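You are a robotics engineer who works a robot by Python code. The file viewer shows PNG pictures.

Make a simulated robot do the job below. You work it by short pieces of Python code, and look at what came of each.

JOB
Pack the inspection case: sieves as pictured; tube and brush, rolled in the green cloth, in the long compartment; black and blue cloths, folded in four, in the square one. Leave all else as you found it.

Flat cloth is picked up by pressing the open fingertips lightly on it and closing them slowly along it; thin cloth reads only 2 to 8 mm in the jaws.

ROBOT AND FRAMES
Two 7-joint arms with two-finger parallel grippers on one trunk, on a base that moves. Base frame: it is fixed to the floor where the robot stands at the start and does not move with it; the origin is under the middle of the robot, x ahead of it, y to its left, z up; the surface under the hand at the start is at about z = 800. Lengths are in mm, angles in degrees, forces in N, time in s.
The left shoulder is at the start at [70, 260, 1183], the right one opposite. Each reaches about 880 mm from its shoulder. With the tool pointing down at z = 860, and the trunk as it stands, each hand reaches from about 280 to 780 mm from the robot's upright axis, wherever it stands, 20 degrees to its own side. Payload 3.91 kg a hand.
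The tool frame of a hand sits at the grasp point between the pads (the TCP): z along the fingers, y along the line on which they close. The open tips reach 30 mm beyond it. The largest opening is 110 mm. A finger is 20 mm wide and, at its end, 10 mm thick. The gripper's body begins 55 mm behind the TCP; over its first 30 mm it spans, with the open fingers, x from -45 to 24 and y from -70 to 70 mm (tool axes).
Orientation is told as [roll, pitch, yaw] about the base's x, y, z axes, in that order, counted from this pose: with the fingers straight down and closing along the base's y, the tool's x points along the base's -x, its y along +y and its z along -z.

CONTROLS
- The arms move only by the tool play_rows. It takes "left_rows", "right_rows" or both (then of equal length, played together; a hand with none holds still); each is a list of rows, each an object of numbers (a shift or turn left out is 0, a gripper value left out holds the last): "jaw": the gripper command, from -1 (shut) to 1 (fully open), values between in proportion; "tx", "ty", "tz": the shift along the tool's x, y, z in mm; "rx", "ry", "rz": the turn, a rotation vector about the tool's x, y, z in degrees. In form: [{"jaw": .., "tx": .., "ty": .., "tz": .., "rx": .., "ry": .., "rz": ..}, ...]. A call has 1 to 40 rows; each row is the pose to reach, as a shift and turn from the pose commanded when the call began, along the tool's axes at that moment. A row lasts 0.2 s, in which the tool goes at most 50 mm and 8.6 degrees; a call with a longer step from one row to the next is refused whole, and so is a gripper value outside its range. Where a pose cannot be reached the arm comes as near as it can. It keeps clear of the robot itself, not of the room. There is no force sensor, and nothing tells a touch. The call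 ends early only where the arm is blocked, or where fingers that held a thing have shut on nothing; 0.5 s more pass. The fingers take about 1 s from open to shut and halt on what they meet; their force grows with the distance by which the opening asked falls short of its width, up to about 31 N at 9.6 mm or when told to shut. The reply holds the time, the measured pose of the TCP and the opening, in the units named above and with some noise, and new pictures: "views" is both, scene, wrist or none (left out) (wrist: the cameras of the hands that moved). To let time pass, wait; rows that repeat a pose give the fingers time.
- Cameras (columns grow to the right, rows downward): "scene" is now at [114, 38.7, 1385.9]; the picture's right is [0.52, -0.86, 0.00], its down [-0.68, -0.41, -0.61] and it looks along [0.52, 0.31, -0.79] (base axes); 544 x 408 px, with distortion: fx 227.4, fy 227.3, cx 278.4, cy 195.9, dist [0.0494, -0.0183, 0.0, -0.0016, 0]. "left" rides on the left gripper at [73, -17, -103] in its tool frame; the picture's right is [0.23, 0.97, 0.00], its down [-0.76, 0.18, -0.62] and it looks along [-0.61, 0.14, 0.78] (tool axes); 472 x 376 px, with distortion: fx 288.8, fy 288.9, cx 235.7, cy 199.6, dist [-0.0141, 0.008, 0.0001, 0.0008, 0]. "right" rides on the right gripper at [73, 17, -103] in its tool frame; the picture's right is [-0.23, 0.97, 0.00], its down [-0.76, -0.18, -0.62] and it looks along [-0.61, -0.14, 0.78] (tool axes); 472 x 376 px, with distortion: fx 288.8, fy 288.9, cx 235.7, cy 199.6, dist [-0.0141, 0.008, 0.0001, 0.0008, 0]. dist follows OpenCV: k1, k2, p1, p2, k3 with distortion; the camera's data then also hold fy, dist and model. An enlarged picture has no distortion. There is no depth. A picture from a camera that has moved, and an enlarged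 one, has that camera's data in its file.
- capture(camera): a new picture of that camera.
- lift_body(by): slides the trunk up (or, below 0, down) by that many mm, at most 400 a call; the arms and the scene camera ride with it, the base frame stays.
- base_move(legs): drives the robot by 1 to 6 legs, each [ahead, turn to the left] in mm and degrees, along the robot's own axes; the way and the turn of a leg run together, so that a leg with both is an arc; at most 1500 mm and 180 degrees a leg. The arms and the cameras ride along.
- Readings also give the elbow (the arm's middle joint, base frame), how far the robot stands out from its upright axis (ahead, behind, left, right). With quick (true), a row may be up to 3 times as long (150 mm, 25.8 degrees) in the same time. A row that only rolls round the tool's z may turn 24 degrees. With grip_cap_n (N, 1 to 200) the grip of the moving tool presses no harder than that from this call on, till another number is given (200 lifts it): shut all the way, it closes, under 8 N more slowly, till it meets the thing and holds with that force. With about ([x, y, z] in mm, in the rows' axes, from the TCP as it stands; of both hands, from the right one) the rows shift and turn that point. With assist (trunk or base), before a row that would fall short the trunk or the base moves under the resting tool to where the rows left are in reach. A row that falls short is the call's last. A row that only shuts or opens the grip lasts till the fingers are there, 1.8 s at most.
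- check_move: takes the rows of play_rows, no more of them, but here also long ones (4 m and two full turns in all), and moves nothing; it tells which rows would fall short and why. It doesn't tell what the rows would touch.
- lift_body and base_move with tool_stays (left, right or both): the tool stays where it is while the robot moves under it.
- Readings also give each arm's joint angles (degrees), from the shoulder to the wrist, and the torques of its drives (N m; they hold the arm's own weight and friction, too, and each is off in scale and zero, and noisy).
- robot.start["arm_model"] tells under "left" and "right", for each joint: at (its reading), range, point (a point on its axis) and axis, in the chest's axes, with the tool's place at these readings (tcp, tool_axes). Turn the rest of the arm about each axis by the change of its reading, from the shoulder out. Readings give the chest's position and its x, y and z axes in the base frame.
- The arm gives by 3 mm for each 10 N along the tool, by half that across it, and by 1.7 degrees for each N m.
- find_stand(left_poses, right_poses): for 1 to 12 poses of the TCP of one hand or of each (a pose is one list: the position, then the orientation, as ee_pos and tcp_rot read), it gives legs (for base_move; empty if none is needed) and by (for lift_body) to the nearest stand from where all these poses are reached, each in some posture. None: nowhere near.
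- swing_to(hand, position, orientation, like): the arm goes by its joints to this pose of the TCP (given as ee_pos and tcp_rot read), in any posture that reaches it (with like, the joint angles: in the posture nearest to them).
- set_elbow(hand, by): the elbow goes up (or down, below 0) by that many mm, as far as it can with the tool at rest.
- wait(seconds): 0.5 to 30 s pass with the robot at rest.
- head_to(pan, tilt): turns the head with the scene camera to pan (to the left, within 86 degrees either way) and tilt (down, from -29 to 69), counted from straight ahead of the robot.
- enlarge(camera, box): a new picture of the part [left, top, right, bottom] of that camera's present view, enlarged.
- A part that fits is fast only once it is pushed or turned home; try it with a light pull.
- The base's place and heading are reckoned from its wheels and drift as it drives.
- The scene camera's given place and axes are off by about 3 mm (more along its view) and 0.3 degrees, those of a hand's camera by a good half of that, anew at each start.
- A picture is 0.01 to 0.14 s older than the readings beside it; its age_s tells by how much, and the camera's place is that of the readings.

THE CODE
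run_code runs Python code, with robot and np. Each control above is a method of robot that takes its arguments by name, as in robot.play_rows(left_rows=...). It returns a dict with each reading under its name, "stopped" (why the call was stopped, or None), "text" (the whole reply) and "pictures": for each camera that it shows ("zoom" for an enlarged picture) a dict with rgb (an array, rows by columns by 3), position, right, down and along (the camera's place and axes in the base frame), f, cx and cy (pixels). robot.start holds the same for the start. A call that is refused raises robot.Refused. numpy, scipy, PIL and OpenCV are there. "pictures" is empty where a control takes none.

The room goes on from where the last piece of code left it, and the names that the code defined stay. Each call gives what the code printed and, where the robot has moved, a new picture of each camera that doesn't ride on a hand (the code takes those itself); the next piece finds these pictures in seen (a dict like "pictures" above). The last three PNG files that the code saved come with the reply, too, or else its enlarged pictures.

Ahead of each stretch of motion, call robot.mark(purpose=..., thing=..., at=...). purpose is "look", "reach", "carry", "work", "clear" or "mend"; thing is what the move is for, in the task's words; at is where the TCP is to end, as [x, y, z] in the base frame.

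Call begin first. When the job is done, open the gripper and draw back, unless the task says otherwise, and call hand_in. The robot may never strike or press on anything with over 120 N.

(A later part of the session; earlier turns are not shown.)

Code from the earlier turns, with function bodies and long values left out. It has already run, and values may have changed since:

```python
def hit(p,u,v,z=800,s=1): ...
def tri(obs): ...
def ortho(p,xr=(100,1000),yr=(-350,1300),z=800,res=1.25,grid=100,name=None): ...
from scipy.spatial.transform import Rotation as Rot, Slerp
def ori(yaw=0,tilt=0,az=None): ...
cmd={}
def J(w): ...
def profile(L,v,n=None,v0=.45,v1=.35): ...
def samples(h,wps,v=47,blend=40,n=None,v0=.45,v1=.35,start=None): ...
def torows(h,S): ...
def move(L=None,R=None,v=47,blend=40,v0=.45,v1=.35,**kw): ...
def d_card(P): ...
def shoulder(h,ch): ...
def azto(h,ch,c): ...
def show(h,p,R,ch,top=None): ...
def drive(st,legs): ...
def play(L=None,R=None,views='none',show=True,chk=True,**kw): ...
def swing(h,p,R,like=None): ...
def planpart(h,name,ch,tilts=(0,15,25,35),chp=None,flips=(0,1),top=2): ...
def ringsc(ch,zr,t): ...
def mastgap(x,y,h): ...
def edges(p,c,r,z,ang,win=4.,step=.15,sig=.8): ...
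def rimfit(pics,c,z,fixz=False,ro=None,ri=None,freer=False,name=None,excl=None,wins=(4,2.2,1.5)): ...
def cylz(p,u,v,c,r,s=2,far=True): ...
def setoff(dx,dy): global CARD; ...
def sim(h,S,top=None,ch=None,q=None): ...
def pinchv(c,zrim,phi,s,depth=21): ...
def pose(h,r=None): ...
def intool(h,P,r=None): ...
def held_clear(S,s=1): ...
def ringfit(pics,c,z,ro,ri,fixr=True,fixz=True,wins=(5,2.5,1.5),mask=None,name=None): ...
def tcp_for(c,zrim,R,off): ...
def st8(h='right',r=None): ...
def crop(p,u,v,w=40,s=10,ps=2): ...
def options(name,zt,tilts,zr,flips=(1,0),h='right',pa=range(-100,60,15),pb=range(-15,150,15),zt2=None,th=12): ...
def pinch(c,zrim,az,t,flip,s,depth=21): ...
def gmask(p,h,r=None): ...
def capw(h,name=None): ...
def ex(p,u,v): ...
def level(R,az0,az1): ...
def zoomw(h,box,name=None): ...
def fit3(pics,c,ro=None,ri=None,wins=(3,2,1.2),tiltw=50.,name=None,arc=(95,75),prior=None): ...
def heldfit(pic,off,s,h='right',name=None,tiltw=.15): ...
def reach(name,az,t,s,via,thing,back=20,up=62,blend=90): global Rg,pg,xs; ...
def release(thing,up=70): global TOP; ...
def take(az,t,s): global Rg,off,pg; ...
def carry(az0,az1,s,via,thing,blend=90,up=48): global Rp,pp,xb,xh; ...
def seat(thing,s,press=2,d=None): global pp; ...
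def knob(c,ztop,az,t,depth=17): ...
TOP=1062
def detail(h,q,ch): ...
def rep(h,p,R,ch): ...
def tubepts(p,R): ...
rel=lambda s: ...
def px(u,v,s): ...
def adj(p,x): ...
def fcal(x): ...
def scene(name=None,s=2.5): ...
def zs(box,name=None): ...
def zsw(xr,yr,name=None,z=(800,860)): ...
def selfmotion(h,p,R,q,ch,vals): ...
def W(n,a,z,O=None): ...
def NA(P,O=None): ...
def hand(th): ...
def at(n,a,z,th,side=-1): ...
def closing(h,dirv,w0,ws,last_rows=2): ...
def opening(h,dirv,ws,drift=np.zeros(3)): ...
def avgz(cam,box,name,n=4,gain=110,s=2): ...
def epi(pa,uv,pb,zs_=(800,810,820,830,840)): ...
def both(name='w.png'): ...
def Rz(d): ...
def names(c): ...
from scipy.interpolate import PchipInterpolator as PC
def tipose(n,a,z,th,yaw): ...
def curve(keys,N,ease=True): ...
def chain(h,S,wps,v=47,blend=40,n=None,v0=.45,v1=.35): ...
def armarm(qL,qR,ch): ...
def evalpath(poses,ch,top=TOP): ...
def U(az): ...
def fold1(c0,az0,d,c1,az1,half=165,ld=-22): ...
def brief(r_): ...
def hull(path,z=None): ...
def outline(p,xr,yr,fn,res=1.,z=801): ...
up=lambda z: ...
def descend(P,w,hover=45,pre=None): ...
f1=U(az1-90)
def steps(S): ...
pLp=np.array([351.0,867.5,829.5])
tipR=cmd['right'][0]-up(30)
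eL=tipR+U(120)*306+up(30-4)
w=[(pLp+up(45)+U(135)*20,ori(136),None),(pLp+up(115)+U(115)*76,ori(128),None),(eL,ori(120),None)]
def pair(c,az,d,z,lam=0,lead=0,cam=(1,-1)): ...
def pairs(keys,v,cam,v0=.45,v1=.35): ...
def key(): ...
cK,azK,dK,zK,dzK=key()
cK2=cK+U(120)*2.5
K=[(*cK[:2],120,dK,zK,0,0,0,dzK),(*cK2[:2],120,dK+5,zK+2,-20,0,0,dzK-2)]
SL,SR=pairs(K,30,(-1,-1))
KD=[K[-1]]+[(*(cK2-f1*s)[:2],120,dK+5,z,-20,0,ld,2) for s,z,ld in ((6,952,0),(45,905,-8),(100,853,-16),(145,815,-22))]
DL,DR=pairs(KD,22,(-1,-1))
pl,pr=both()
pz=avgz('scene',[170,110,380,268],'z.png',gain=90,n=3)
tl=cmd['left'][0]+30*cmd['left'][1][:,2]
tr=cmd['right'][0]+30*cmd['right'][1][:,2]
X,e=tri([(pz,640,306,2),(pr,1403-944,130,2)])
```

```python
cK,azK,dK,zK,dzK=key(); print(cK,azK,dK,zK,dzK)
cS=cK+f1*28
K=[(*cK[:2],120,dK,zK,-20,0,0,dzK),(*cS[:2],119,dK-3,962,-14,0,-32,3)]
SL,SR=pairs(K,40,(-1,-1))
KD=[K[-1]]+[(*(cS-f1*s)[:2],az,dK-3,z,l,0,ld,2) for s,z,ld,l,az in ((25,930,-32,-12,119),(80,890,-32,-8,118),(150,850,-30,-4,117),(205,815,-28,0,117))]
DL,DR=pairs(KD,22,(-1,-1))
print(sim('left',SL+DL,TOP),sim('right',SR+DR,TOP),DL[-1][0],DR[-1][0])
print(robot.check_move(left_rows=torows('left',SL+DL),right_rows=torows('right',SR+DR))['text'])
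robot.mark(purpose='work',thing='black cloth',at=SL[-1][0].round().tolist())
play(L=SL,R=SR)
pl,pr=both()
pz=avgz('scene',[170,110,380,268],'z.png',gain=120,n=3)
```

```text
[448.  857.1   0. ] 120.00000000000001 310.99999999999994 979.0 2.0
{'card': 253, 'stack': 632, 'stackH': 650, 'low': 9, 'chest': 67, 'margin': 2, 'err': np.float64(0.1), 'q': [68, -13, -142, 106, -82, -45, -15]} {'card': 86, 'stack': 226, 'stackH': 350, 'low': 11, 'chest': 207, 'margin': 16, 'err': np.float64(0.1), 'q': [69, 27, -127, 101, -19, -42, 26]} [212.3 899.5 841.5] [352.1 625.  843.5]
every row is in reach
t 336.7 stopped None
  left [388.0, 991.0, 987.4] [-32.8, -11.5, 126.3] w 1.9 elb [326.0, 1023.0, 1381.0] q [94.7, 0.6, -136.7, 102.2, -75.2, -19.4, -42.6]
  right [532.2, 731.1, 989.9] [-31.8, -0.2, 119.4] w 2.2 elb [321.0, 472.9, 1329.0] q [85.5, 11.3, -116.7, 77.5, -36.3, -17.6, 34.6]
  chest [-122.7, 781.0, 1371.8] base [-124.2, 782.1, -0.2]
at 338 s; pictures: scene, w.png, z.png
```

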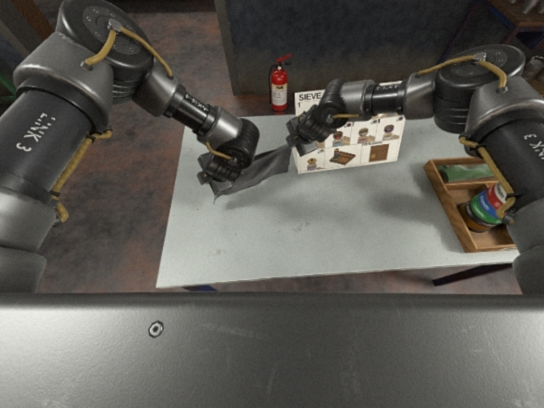

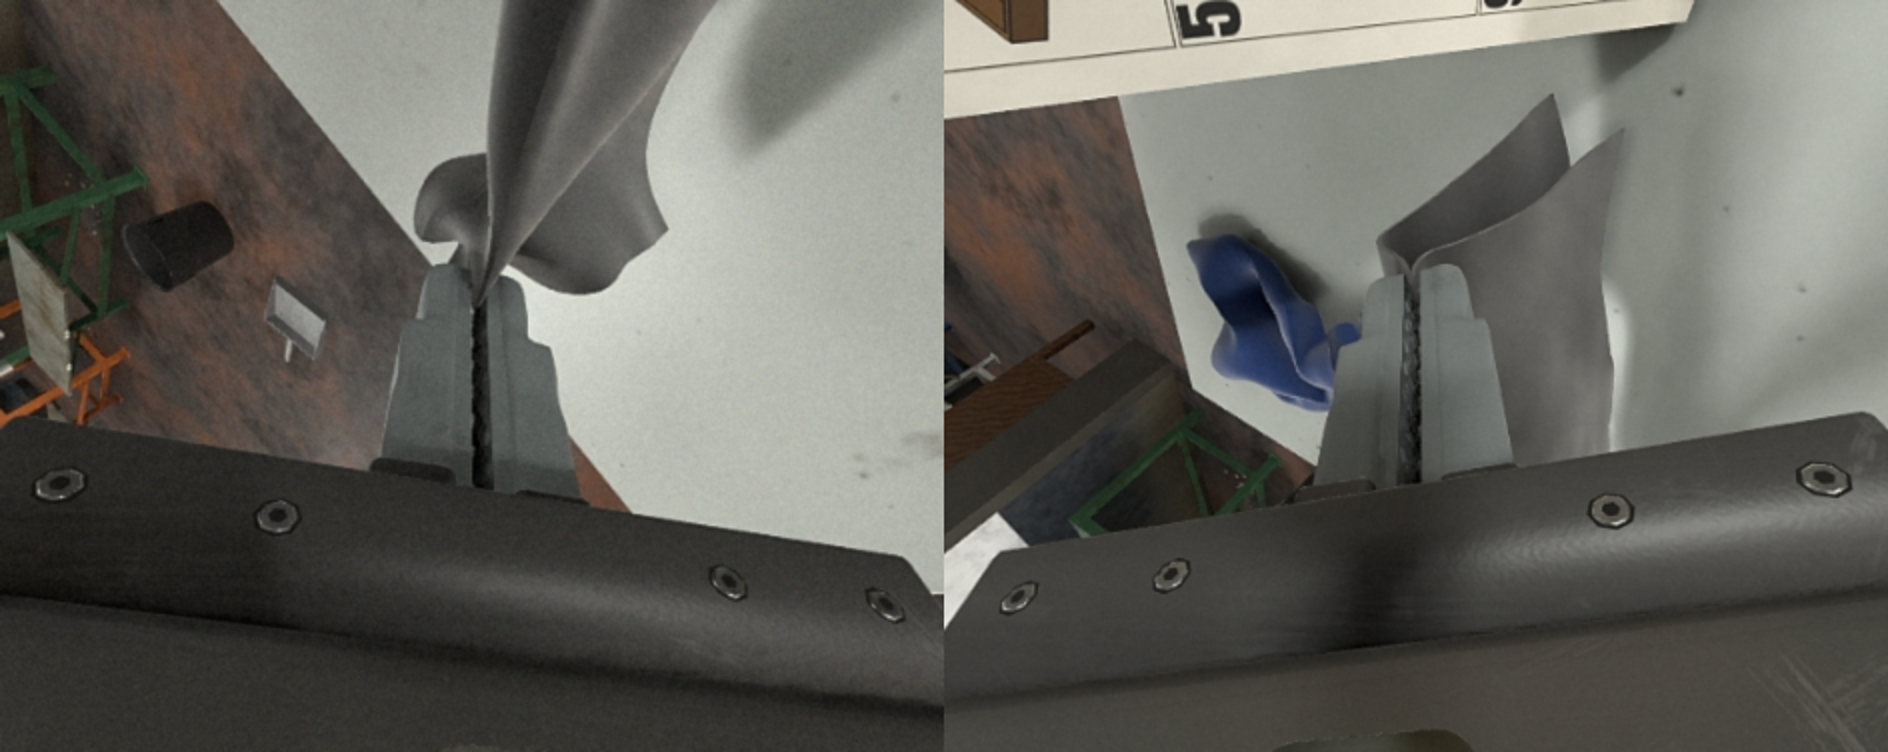

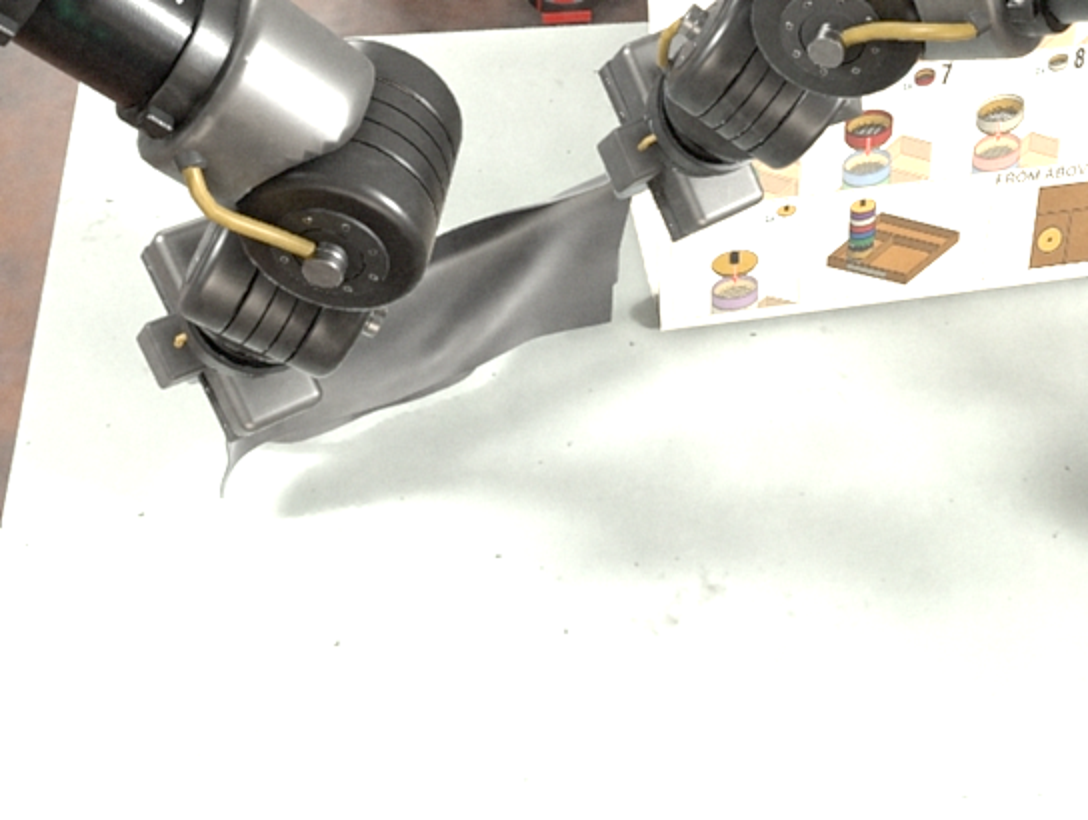

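```python
tl=cmd['left'][0]+30*cmd['left'][1][:,2]
X,e=tri([(pz,222,500,2),(pl,668,229,2)]); print('near corner',((X-tl)@np.array([U(120),U(30),[0,0,1]]).T).round(1),e)
KD=[K[-1]]+[(*(cS-f1*s)[:2],az,dK-3,z,l,0,ld,2) for s,z,ld,l,az in ((22,938,-32,-12,119),(80,905,-32,-9,118),(150,862,-30,-5,117),(205,818,-28,0,117))]
DL,DR=pairs(KD,22,(-1,-1))
robot.mark(purpose='work',thing='black cloth',at=DL[-1][0].round().tolist())
play(L=DL,R=DR)
pl,pr=both()
pz=avgz('scene',[190,150,350,270],'z.png',gain=120,n=3)
```

```text
near corner [  25.6  -20.2 -131.6] [0.1, 0.1]
t 340.8 stopped None
  left [213.5, 897.9, 845.4] [-28.1, 0.3, 116.9] w 1.9 elb [276.0, 926.0, 1219.0] q [69.5, -14.9, -144.3, 107.0, -79.7, -44.0, -13.5]
  right [351.0, 628.1, 847.0] [-28.0, -0.4, 117.4] w 2.2 elb [263.0, 364.0, 1228.0] q [68.9, 28.1, -124.6, 101.3, -20.0, -41.9, 25.5]
  chest [-123.0, 779.9, 1368.9] base [-124.2, 782.1, -0.2]
at 341 s; pictures: scene, w.png, z.png
```

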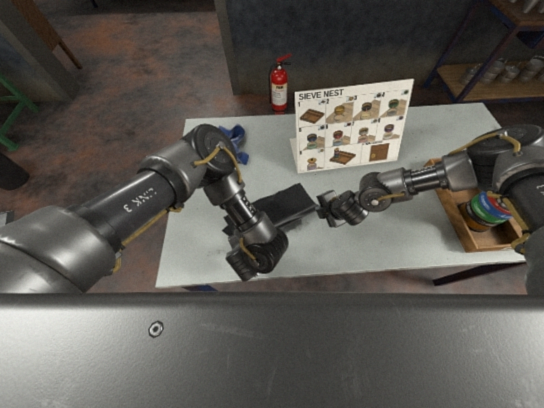

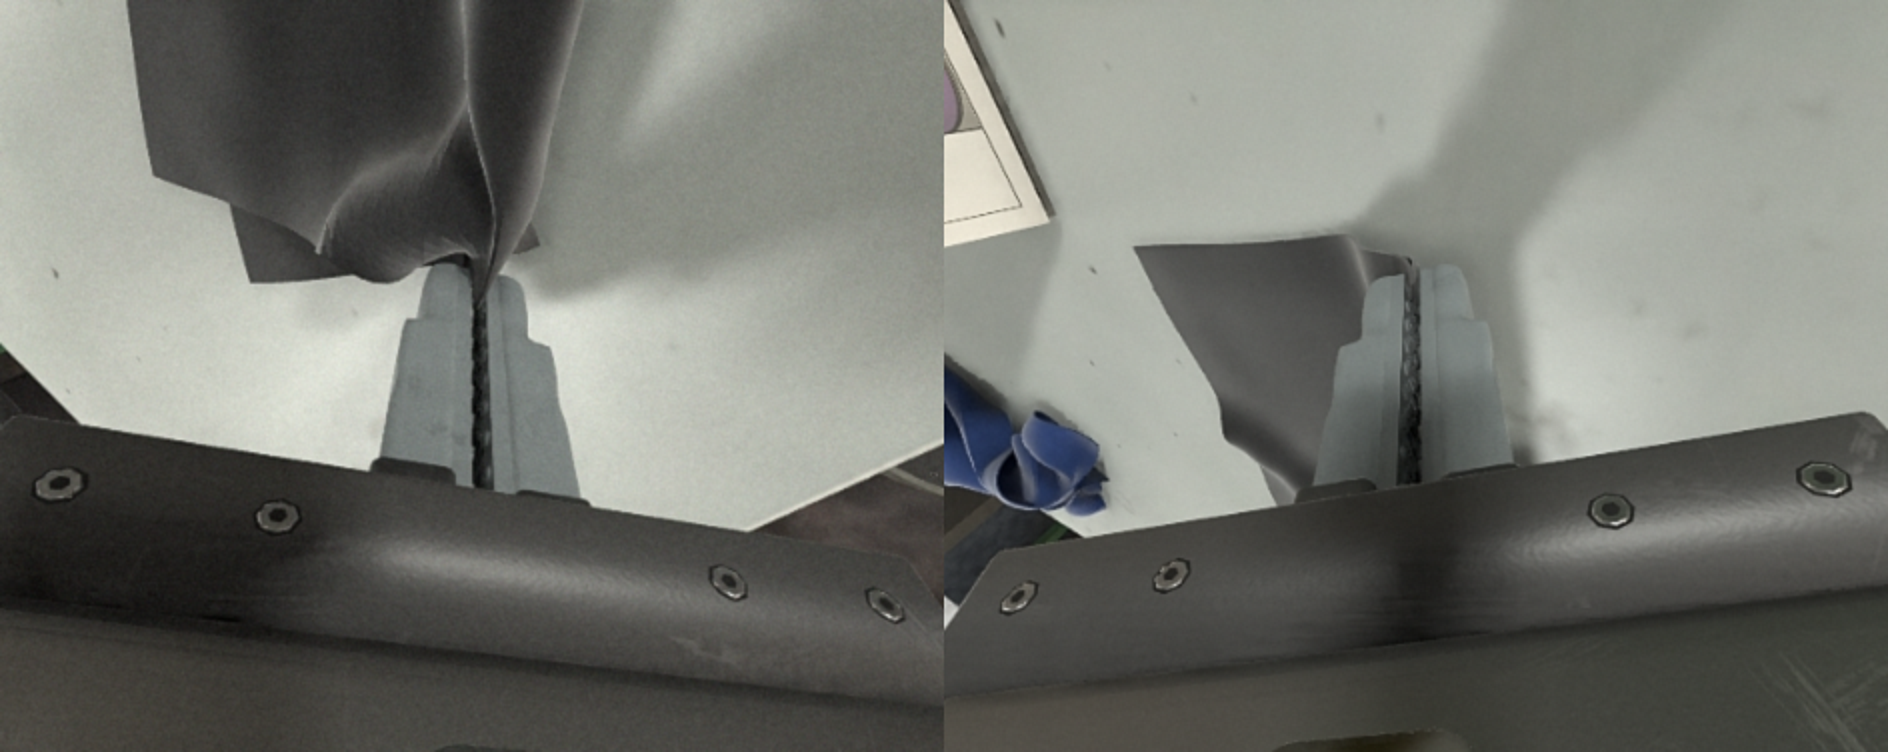

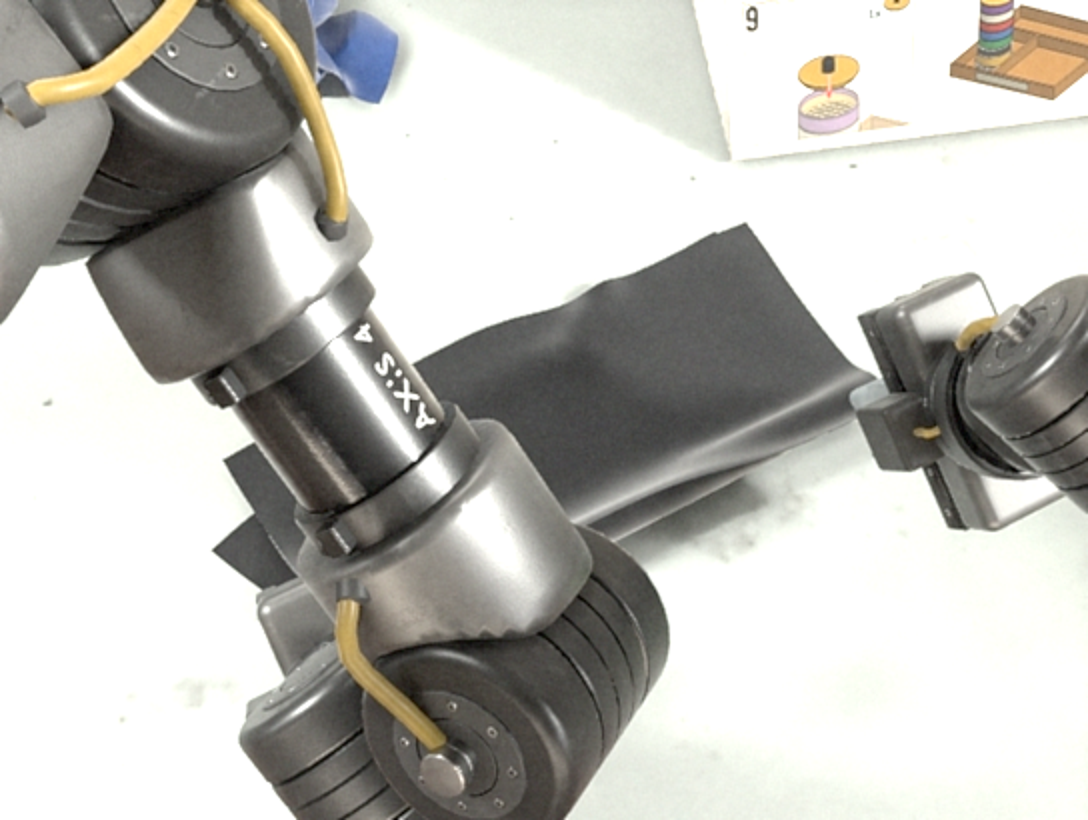

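```python
tl=cmd['left'][0]+30*cmd['left'][1][:,2]; tr=cmd['right'][0]+30*cmd['right'][1][:,2]
B=np.array([U(117),U(27),[0,0,1]]).T
for nm,p,uv,z in (('top corner',pl,(153,176),802),('low corner',pl,(250,283),801),('low loop',pl,(538,245),803),('edge bump',pl,(320,252),815),('low edge',pl,(350,275),801),('top corner s',pz,(224,460),802),('low corner s',pz,(213,549),801),('R corner',pz,(745,223),801),('R corner2',pz,(716,232),802)):
    print(nm,((hit(p,*uv,z,2)-tl)@B).round(1))
zl=avgz('left',[100,50,300,200],'zl.png',gain=130,n=3)
```

```text
top corner [ 15.4 137.9 -16. ]
low corner [ 39.2  92.9 -17. ]
low loop [-18.2  -8.  -15. ]
edge bump [ 5.4 51.9 -3. ]
low edge [ 17.   50.1 -17. ]
top corner s [ 17.9 134.4 -16. ]
low corner s [ 40.3  89.7 -17. ]
R corner [-305.3  141.9  -17. ]
R corner2 [-286.8  143.5  -16. ]
at 341 s; pictures: zl.png
```

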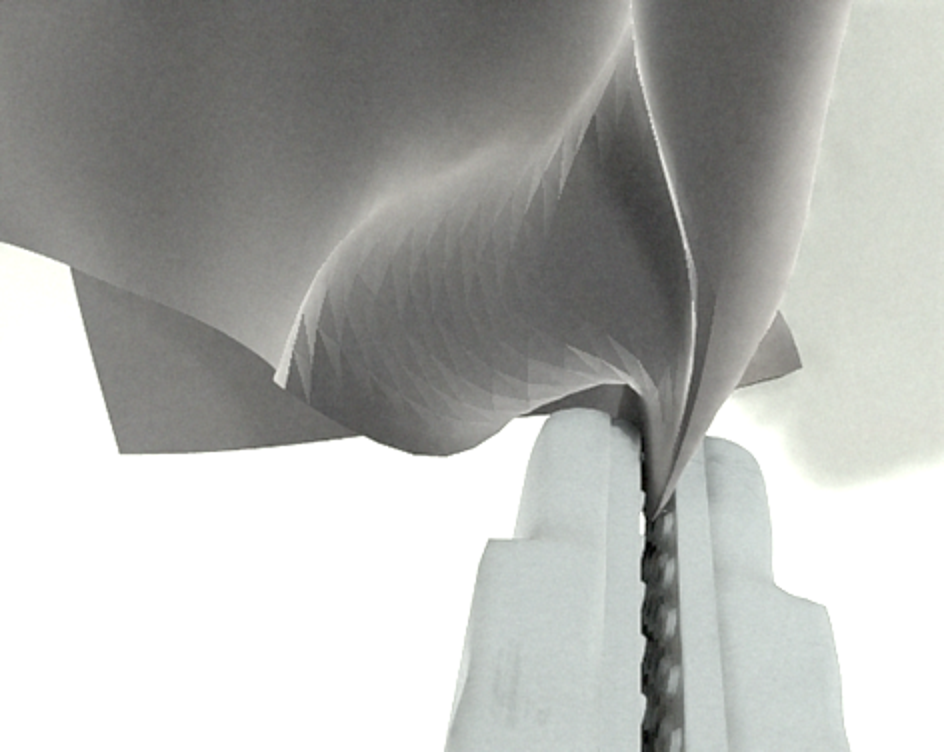

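```python
f1=U(27); e1=U(117)
def release(h,fwd,side,rise,Rn,w=30,wend=46,N=8):
    p,R=cmd[h]; S=[(p+fwd*d,R,J(w_)) for d,w_ in ((0,10),(2,20),(5,w))]
    return chain(h,S,[(p+fwd*12+up(20)-R[:,2]*15,R,w),(p+side+up(rise),Rn,wend)],45,15,n=N)
SL=release('left',-f1,np.array([70,150,0.]),120,ori(150),N=8)
SR=release('right',-f1,np.array([-10,-40,0.]),120,ori(85),N=8)
print(sim('left',SL,TOP),sim('right',SR,TOP),steps(SL),steps(SR))
robot.mark(purpose='clear',thing='black cloth',at=SL[-1][0].round().tolist())
play(L=SL,R=SR)
pl,pr=both()
pz=avgz('scene',[195,160,345,273],'z.png',gain=90,n=4)
ortho(pz,(140,560),(580,1040),z=802,res=.5,grid=50,name='o.png')
```

```text
{'card': 345, 'stack': 631, 'stackH': 647, 'low': 12, 'chest': 57, 'margin': 2, 'err': np.float64(0.2), 'q': [94, 35, -132, 120, -53, -15, -42]} {'card': 203, 'stack': 220, 'stackH': 335, 'low': 14, 'chest': 197, 'margin': 18, 'err': np.float64(0.1), 'q': [86, 26, -113, 105, -66, -10, 83]} [2, 3, 20, 26, 36, 35, 36, 35, 25, 13] [2, 3, 20, 24, 17, 17, 17, 17, 12, 6]
t 344.0 stopped None
  left [282.4, 1050.0, 964.7] [0.0, 0.3, 149.9] w 45.9 elb [259.0, 1255.0, 1343.0] q [88.0, 38.4, -121.1, 119.4, -61.7, -16.9, -42.9]
  right [342.1, 585.2, 966.3] [-0.1, -0.1, 84.8] w 46.2 elb [293.0, 373.0, 1319.0] q [83.4, 27.3, -109.8, 105.1, -69.1, -11.7, 81.9]
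  chest [-122.7, 781.0, 1369.9] base [-124.2, 782.1, -0.2]
at 344 s; pictures: scene, w.png, z.png, o.png
```

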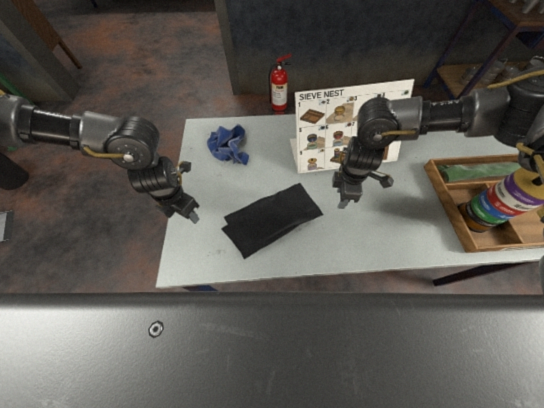

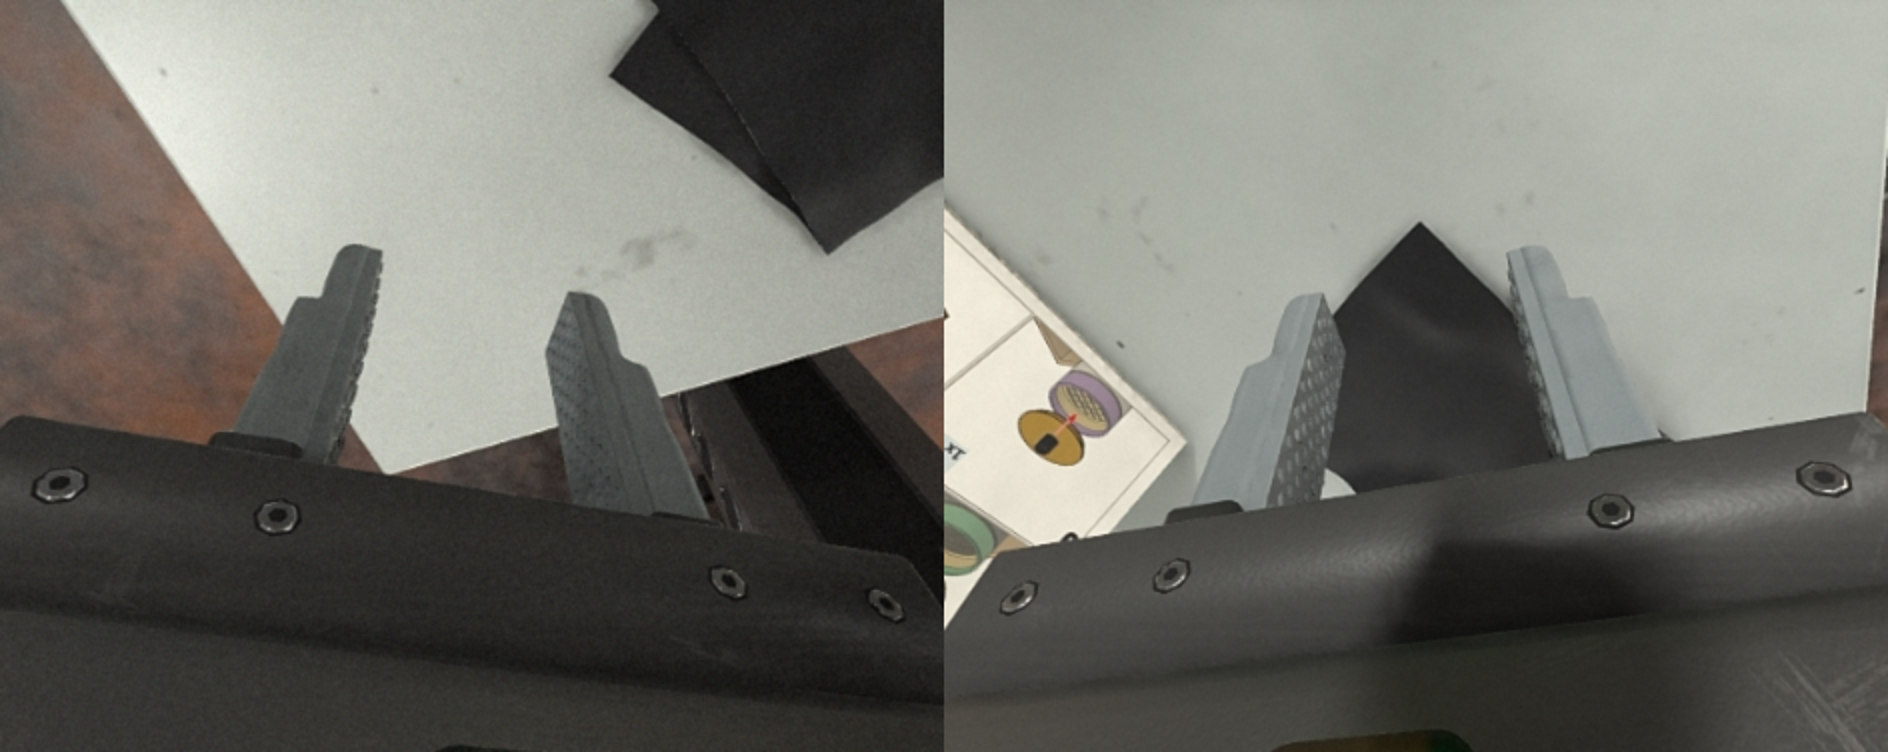

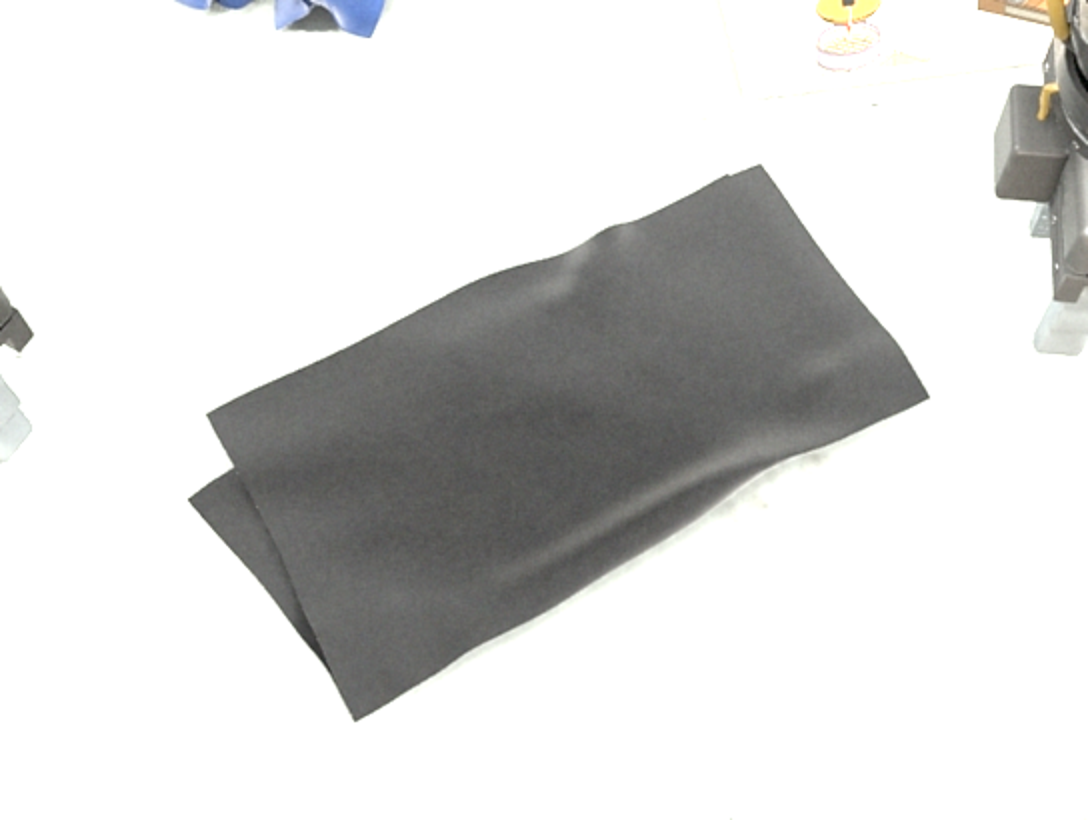

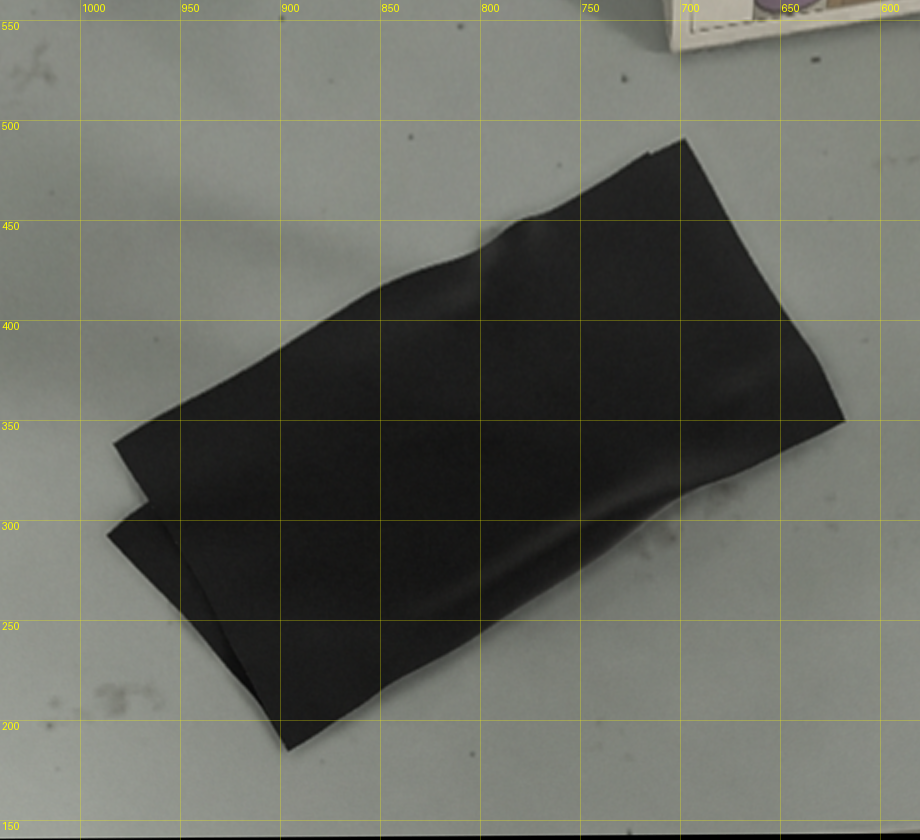

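```python
TL=hit(pz,207,414,801.5,2); LL=hit(pz,188,499,801,2); TR=hit(pz,761,165,801.5,2); LR=hit(pz,727,175,801,2); print(TL.round(1),LL.round(1),TR.round(1),LR.round(1),'hand LL',hit(pl,609,75,801,2).round(1))
pLp=np.array([347.8,954,829.4]); RLp=ori(210); pRp=np.array([461.6,687.4,829.4]); RRp=ori(118)
robot.mark(purpose='mend',thing='black cloth',at=pLp.round().tolist())
wl=[(pLp+[-15,25,75],ori(195),36),(pLp+up(32),RLp,34)]; wr=[(pRp+[-25,-22,75],ori(110),36),(pRp+up(32),RRp,34)]
print(sim('left',samples('left',wl),TOP),sim('right',samples('right',wr),TOP))
move(L=wl,R=wr,blend=25)
pl,pr=both()
zr=avgz('right',[150,60,330,204],'zr.png',gain=90,n=4)
```

```text
[338.3 982.5 801.5] [292.9 986.3 801. ] [489.8 697.4 801.5] [483.4 716.2 801. ] hand LL [296.7 986.1 801. ]
{'card': 266, 'stack': 753, 'stackH': 728, 'low': 65, 'chest': 210, 'margin': 22, 'err': np.float64(0.1), 'q': [73, 20, -114, 88, -59, -15, 7]} {'card': 67, 'stack': 291, 'stackH': 344, 'low': 65, 'chest': 272, 'margin': 16, 'err': np.float64(0.1), 'q': [74, -2, -121, 48, -56, 8, 28]}
t 346.7 stopped None
  left [348.3, 954.1, 861.3] [-0.2, -0.2, -150.0] w 35.9 elb [291.0, 1146.0, 1249.0] q [72.7, 20.4, -114.1, 88.2, -59.5, -15.1, 7.2]
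  right [461.8, 687.8, 861.3] [0.0, 0.1, 118.2] w 33.3 elb [306.0, 560.0, 1254.0] q [74.7, -2.1, -122.9, 48.2, -55.5, 8.4, 29.2]
  chest [-122.6, 780.5, 1369.1] base [-124.2, 782.1, -0.2]
at 347 s; pictures: scene, w.png, zr.png
```

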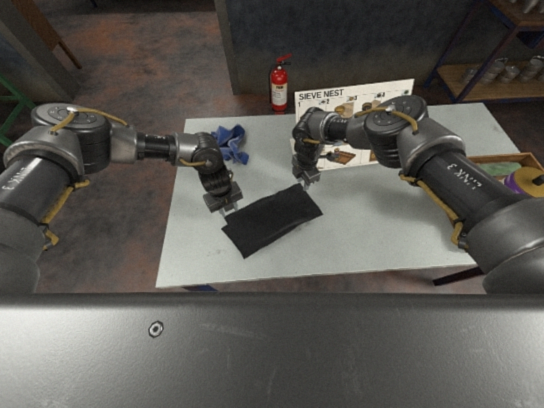

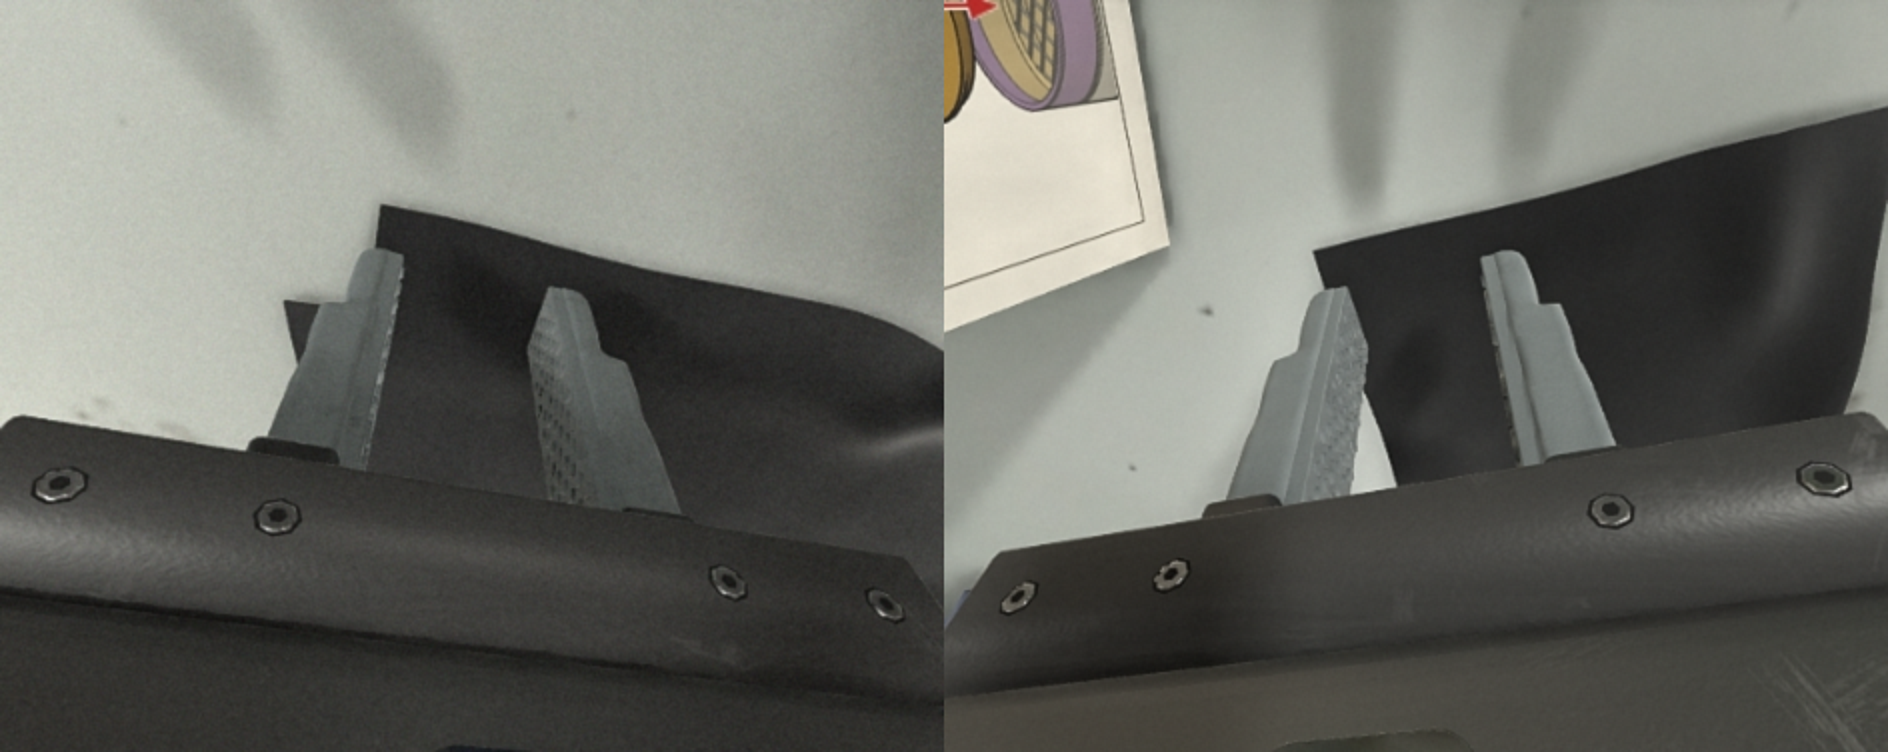

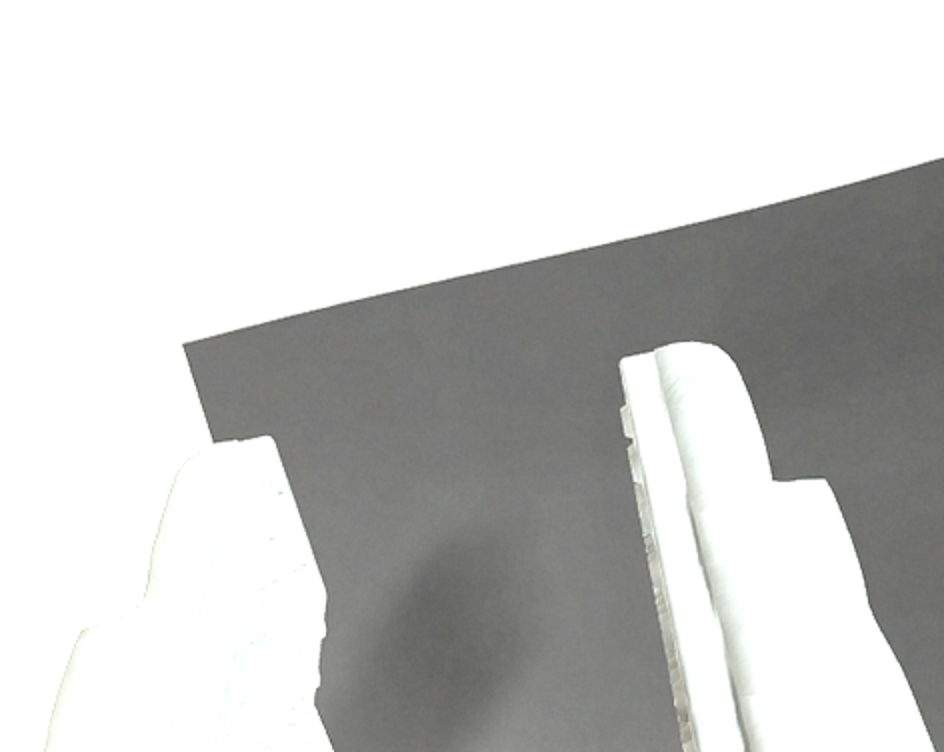

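```python
TL=hit(pl,381,204,801.3,2); LL=hit(pl,284,300,801,2); TR=hit(pr,1313-944,250,801.3,2); e_=hit(pr,1500-944,207,801.3,2); print(TL.round(1),LL.round(1),TR.round(1),e_.round(1),hit(pl,560,247,801.3,2).round(1))
LR=LR+(TR-np.array([489.8,697.4,801.3]))
pLp=TL-6*U(30)-30.5*U(120); pLp[2]=829.3
pRp=TR+4*U(118)-30*U(28); pRp[2]=829.3
move(L=[(pLp+up(8),RLp,35),(pLp,RLp,35)],R=[(pRp+up(8),RRp,34),(pRp,RRp,34)],v=12,blend=4,v1=.25,show=False); st8('left'); st8('right')
ws=[30,26,22,18,14,10,6,0]
play(L=closing('left',-U(120),35,ws),R=closing('right',-U(28),34,ws))
pl,pr=both()
```

```text
[341.6 982.9 801.3] [295.6 986.4 801. ] [491.6 694.8 801.3] [442.  667.9 801.3] [367.9 936.1 801.3]
  cmd [351.6 953.5 829.3] meas-cmd [-0.6 -0.7  2.5] rot err [-0.2 -0.1 -0.1] w 34.8 tq [15.4, 0.71, 3.46, 0.7, -0.18, -0.17, 0.08]
  cmd [463.2 684.3 829.3] meas-cmd [0.3 0.6 3.1] rot err [-0.1 -0.   0.1] w 33.3 tq [22.46, -2.8, 1.2, -4.01, 0.03, -0.19, -0.02]
t 350.6 stopped None
  left [359.0, 940.0, 831.9] [0.3, 0.1, -150.2] w 2.2 elb [289.0, 1124.0, 1227.0] q [69.5, 16.9, -114.4, 80.0, -56.5, -14.4, 2.9]
  right [450.5, 678.3, 832.5] [-0.3, -0.2, 118.2] w 0.0 elb [300.0, 554.0, 1233.0] q [71.5, -1.1, -123.2, 47.2, -53.0, 6.7, 27.9]
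  chest [-124.1, 780.5, 1369.1] base [-124.2, 782.1, -0.2]
at 351 s; pictures: scene, w.png
```

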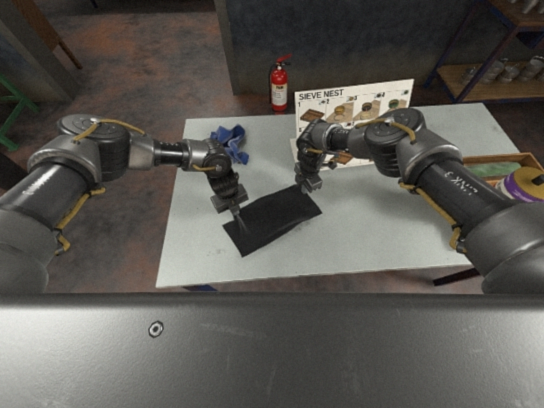

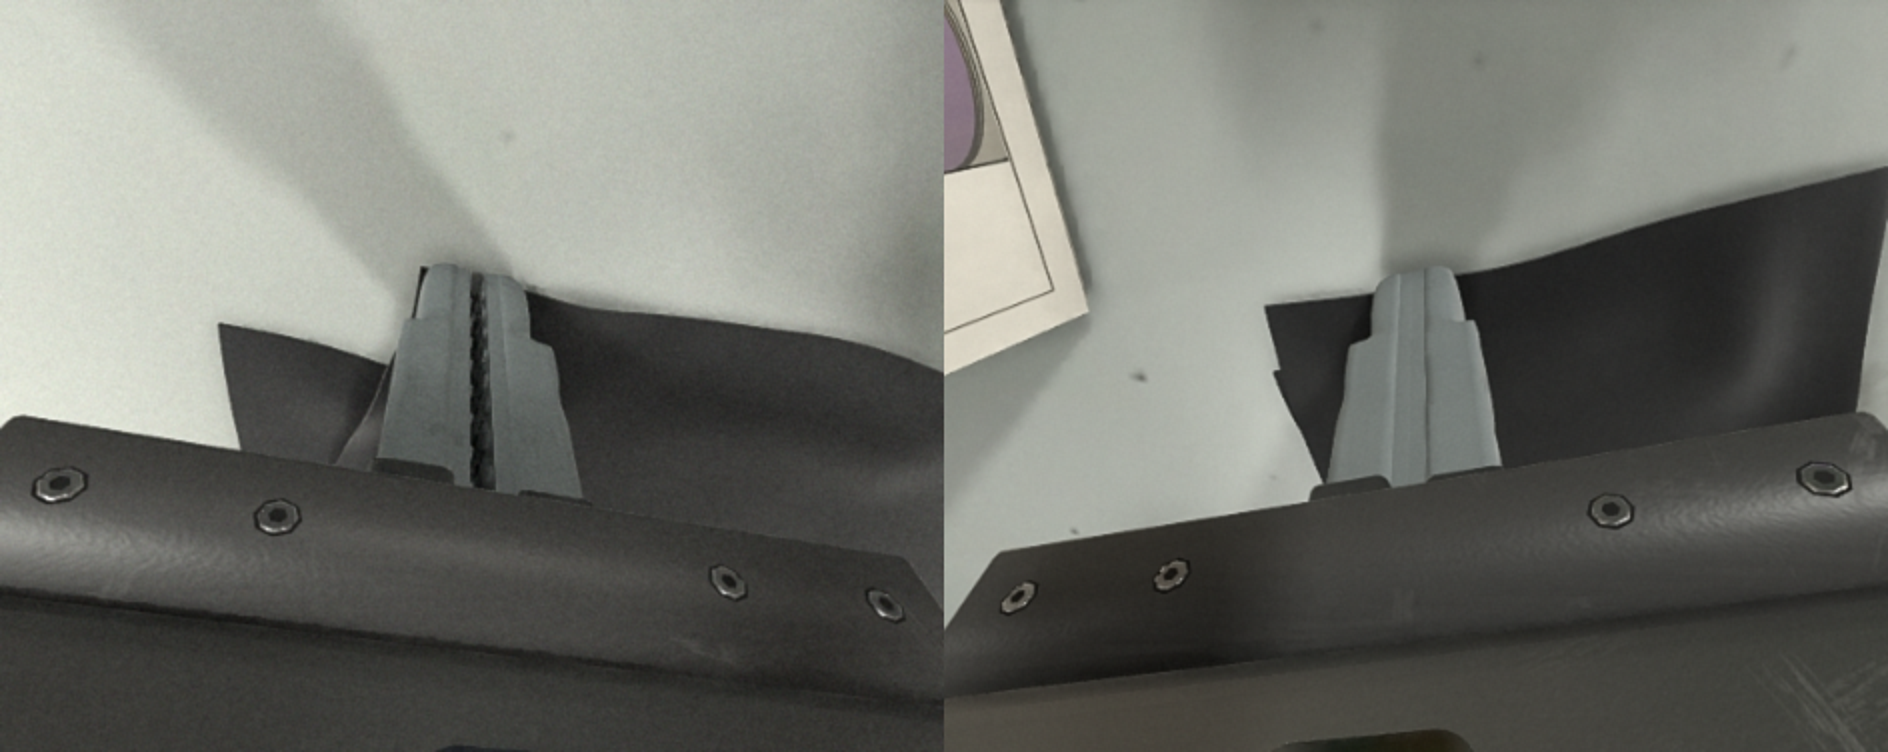

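```python
TR=hit(pr,1265-944,305,801.3,2); LR=hit(pr,1273-944,372,801,2); e1_=hit(pr,1370-944,294,801.3,2); e2_=hit(pr,1500-944,266,801.3,2); e3_=hit(pr,1600-944,237,801.3,2)
Bq=np.array([U(118),U(28)]).T
print(TR.round(1),LR.round(1),[((q-TR)@Bq).round(1).tolist() for q in (LR,e1_,e2_,e3_,cmd['right'][0])])
```

```text
[488.2 690.2 801.3] [483.7 711.9 801. ] [[21.2, 6.2], [3.0, -27.9], [2.6, -61.9], [0.4, -86.5], [6.5, -40.4]]
at 351 s; pictures: none, as the robot has not moved
```

```python
p_=cmd['right'][0].copy(); RRp=ori(117)
pRp=TR+2.2*U(118)-30*U(28); pRp[2]=830.2
S=[(p_+up(7),RRp,J(8)),((p_+pRp)/2+up(9),RRp,J(24)),(pRp+up(8),RRp,J(36)),(pRp+up(4),RRp,J(36)),(pRp+up(1),RRp,J(36)),(pRp,RRp,J(36))]
robot.mark(purpose='mend',thing='black cloth',at=pRp.round().tolist())
play(R=S,show=False); st8('right')
pr=capw('right','r0.png')
play(R=closing('right',-U(28)*.6,36,[33,30,27,24,21,18],0),show=False); st8('right')
pr=capw('right','r.png')
```

```text
cmd [460.7 678.1 830.2] meas-cmd [0.1 0.5 2.2] rot err [-0.  -0.1  0. ] w 35.9 tq [23.91, -3.02, 1.82, -3.97, 0.0, -0.08, -0.1]
  cmd [455.9 675.6 830.2] meas-cmd [0.6 0.7 2.1] rot err [ 0.3 -0.2 -0. ] w 17.4 tq [23.2, -2.05, 1.83, -3.5, -0.29, -0.08, -0.07]
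at 355 s; pictures: scene, r0.png, r.png
```

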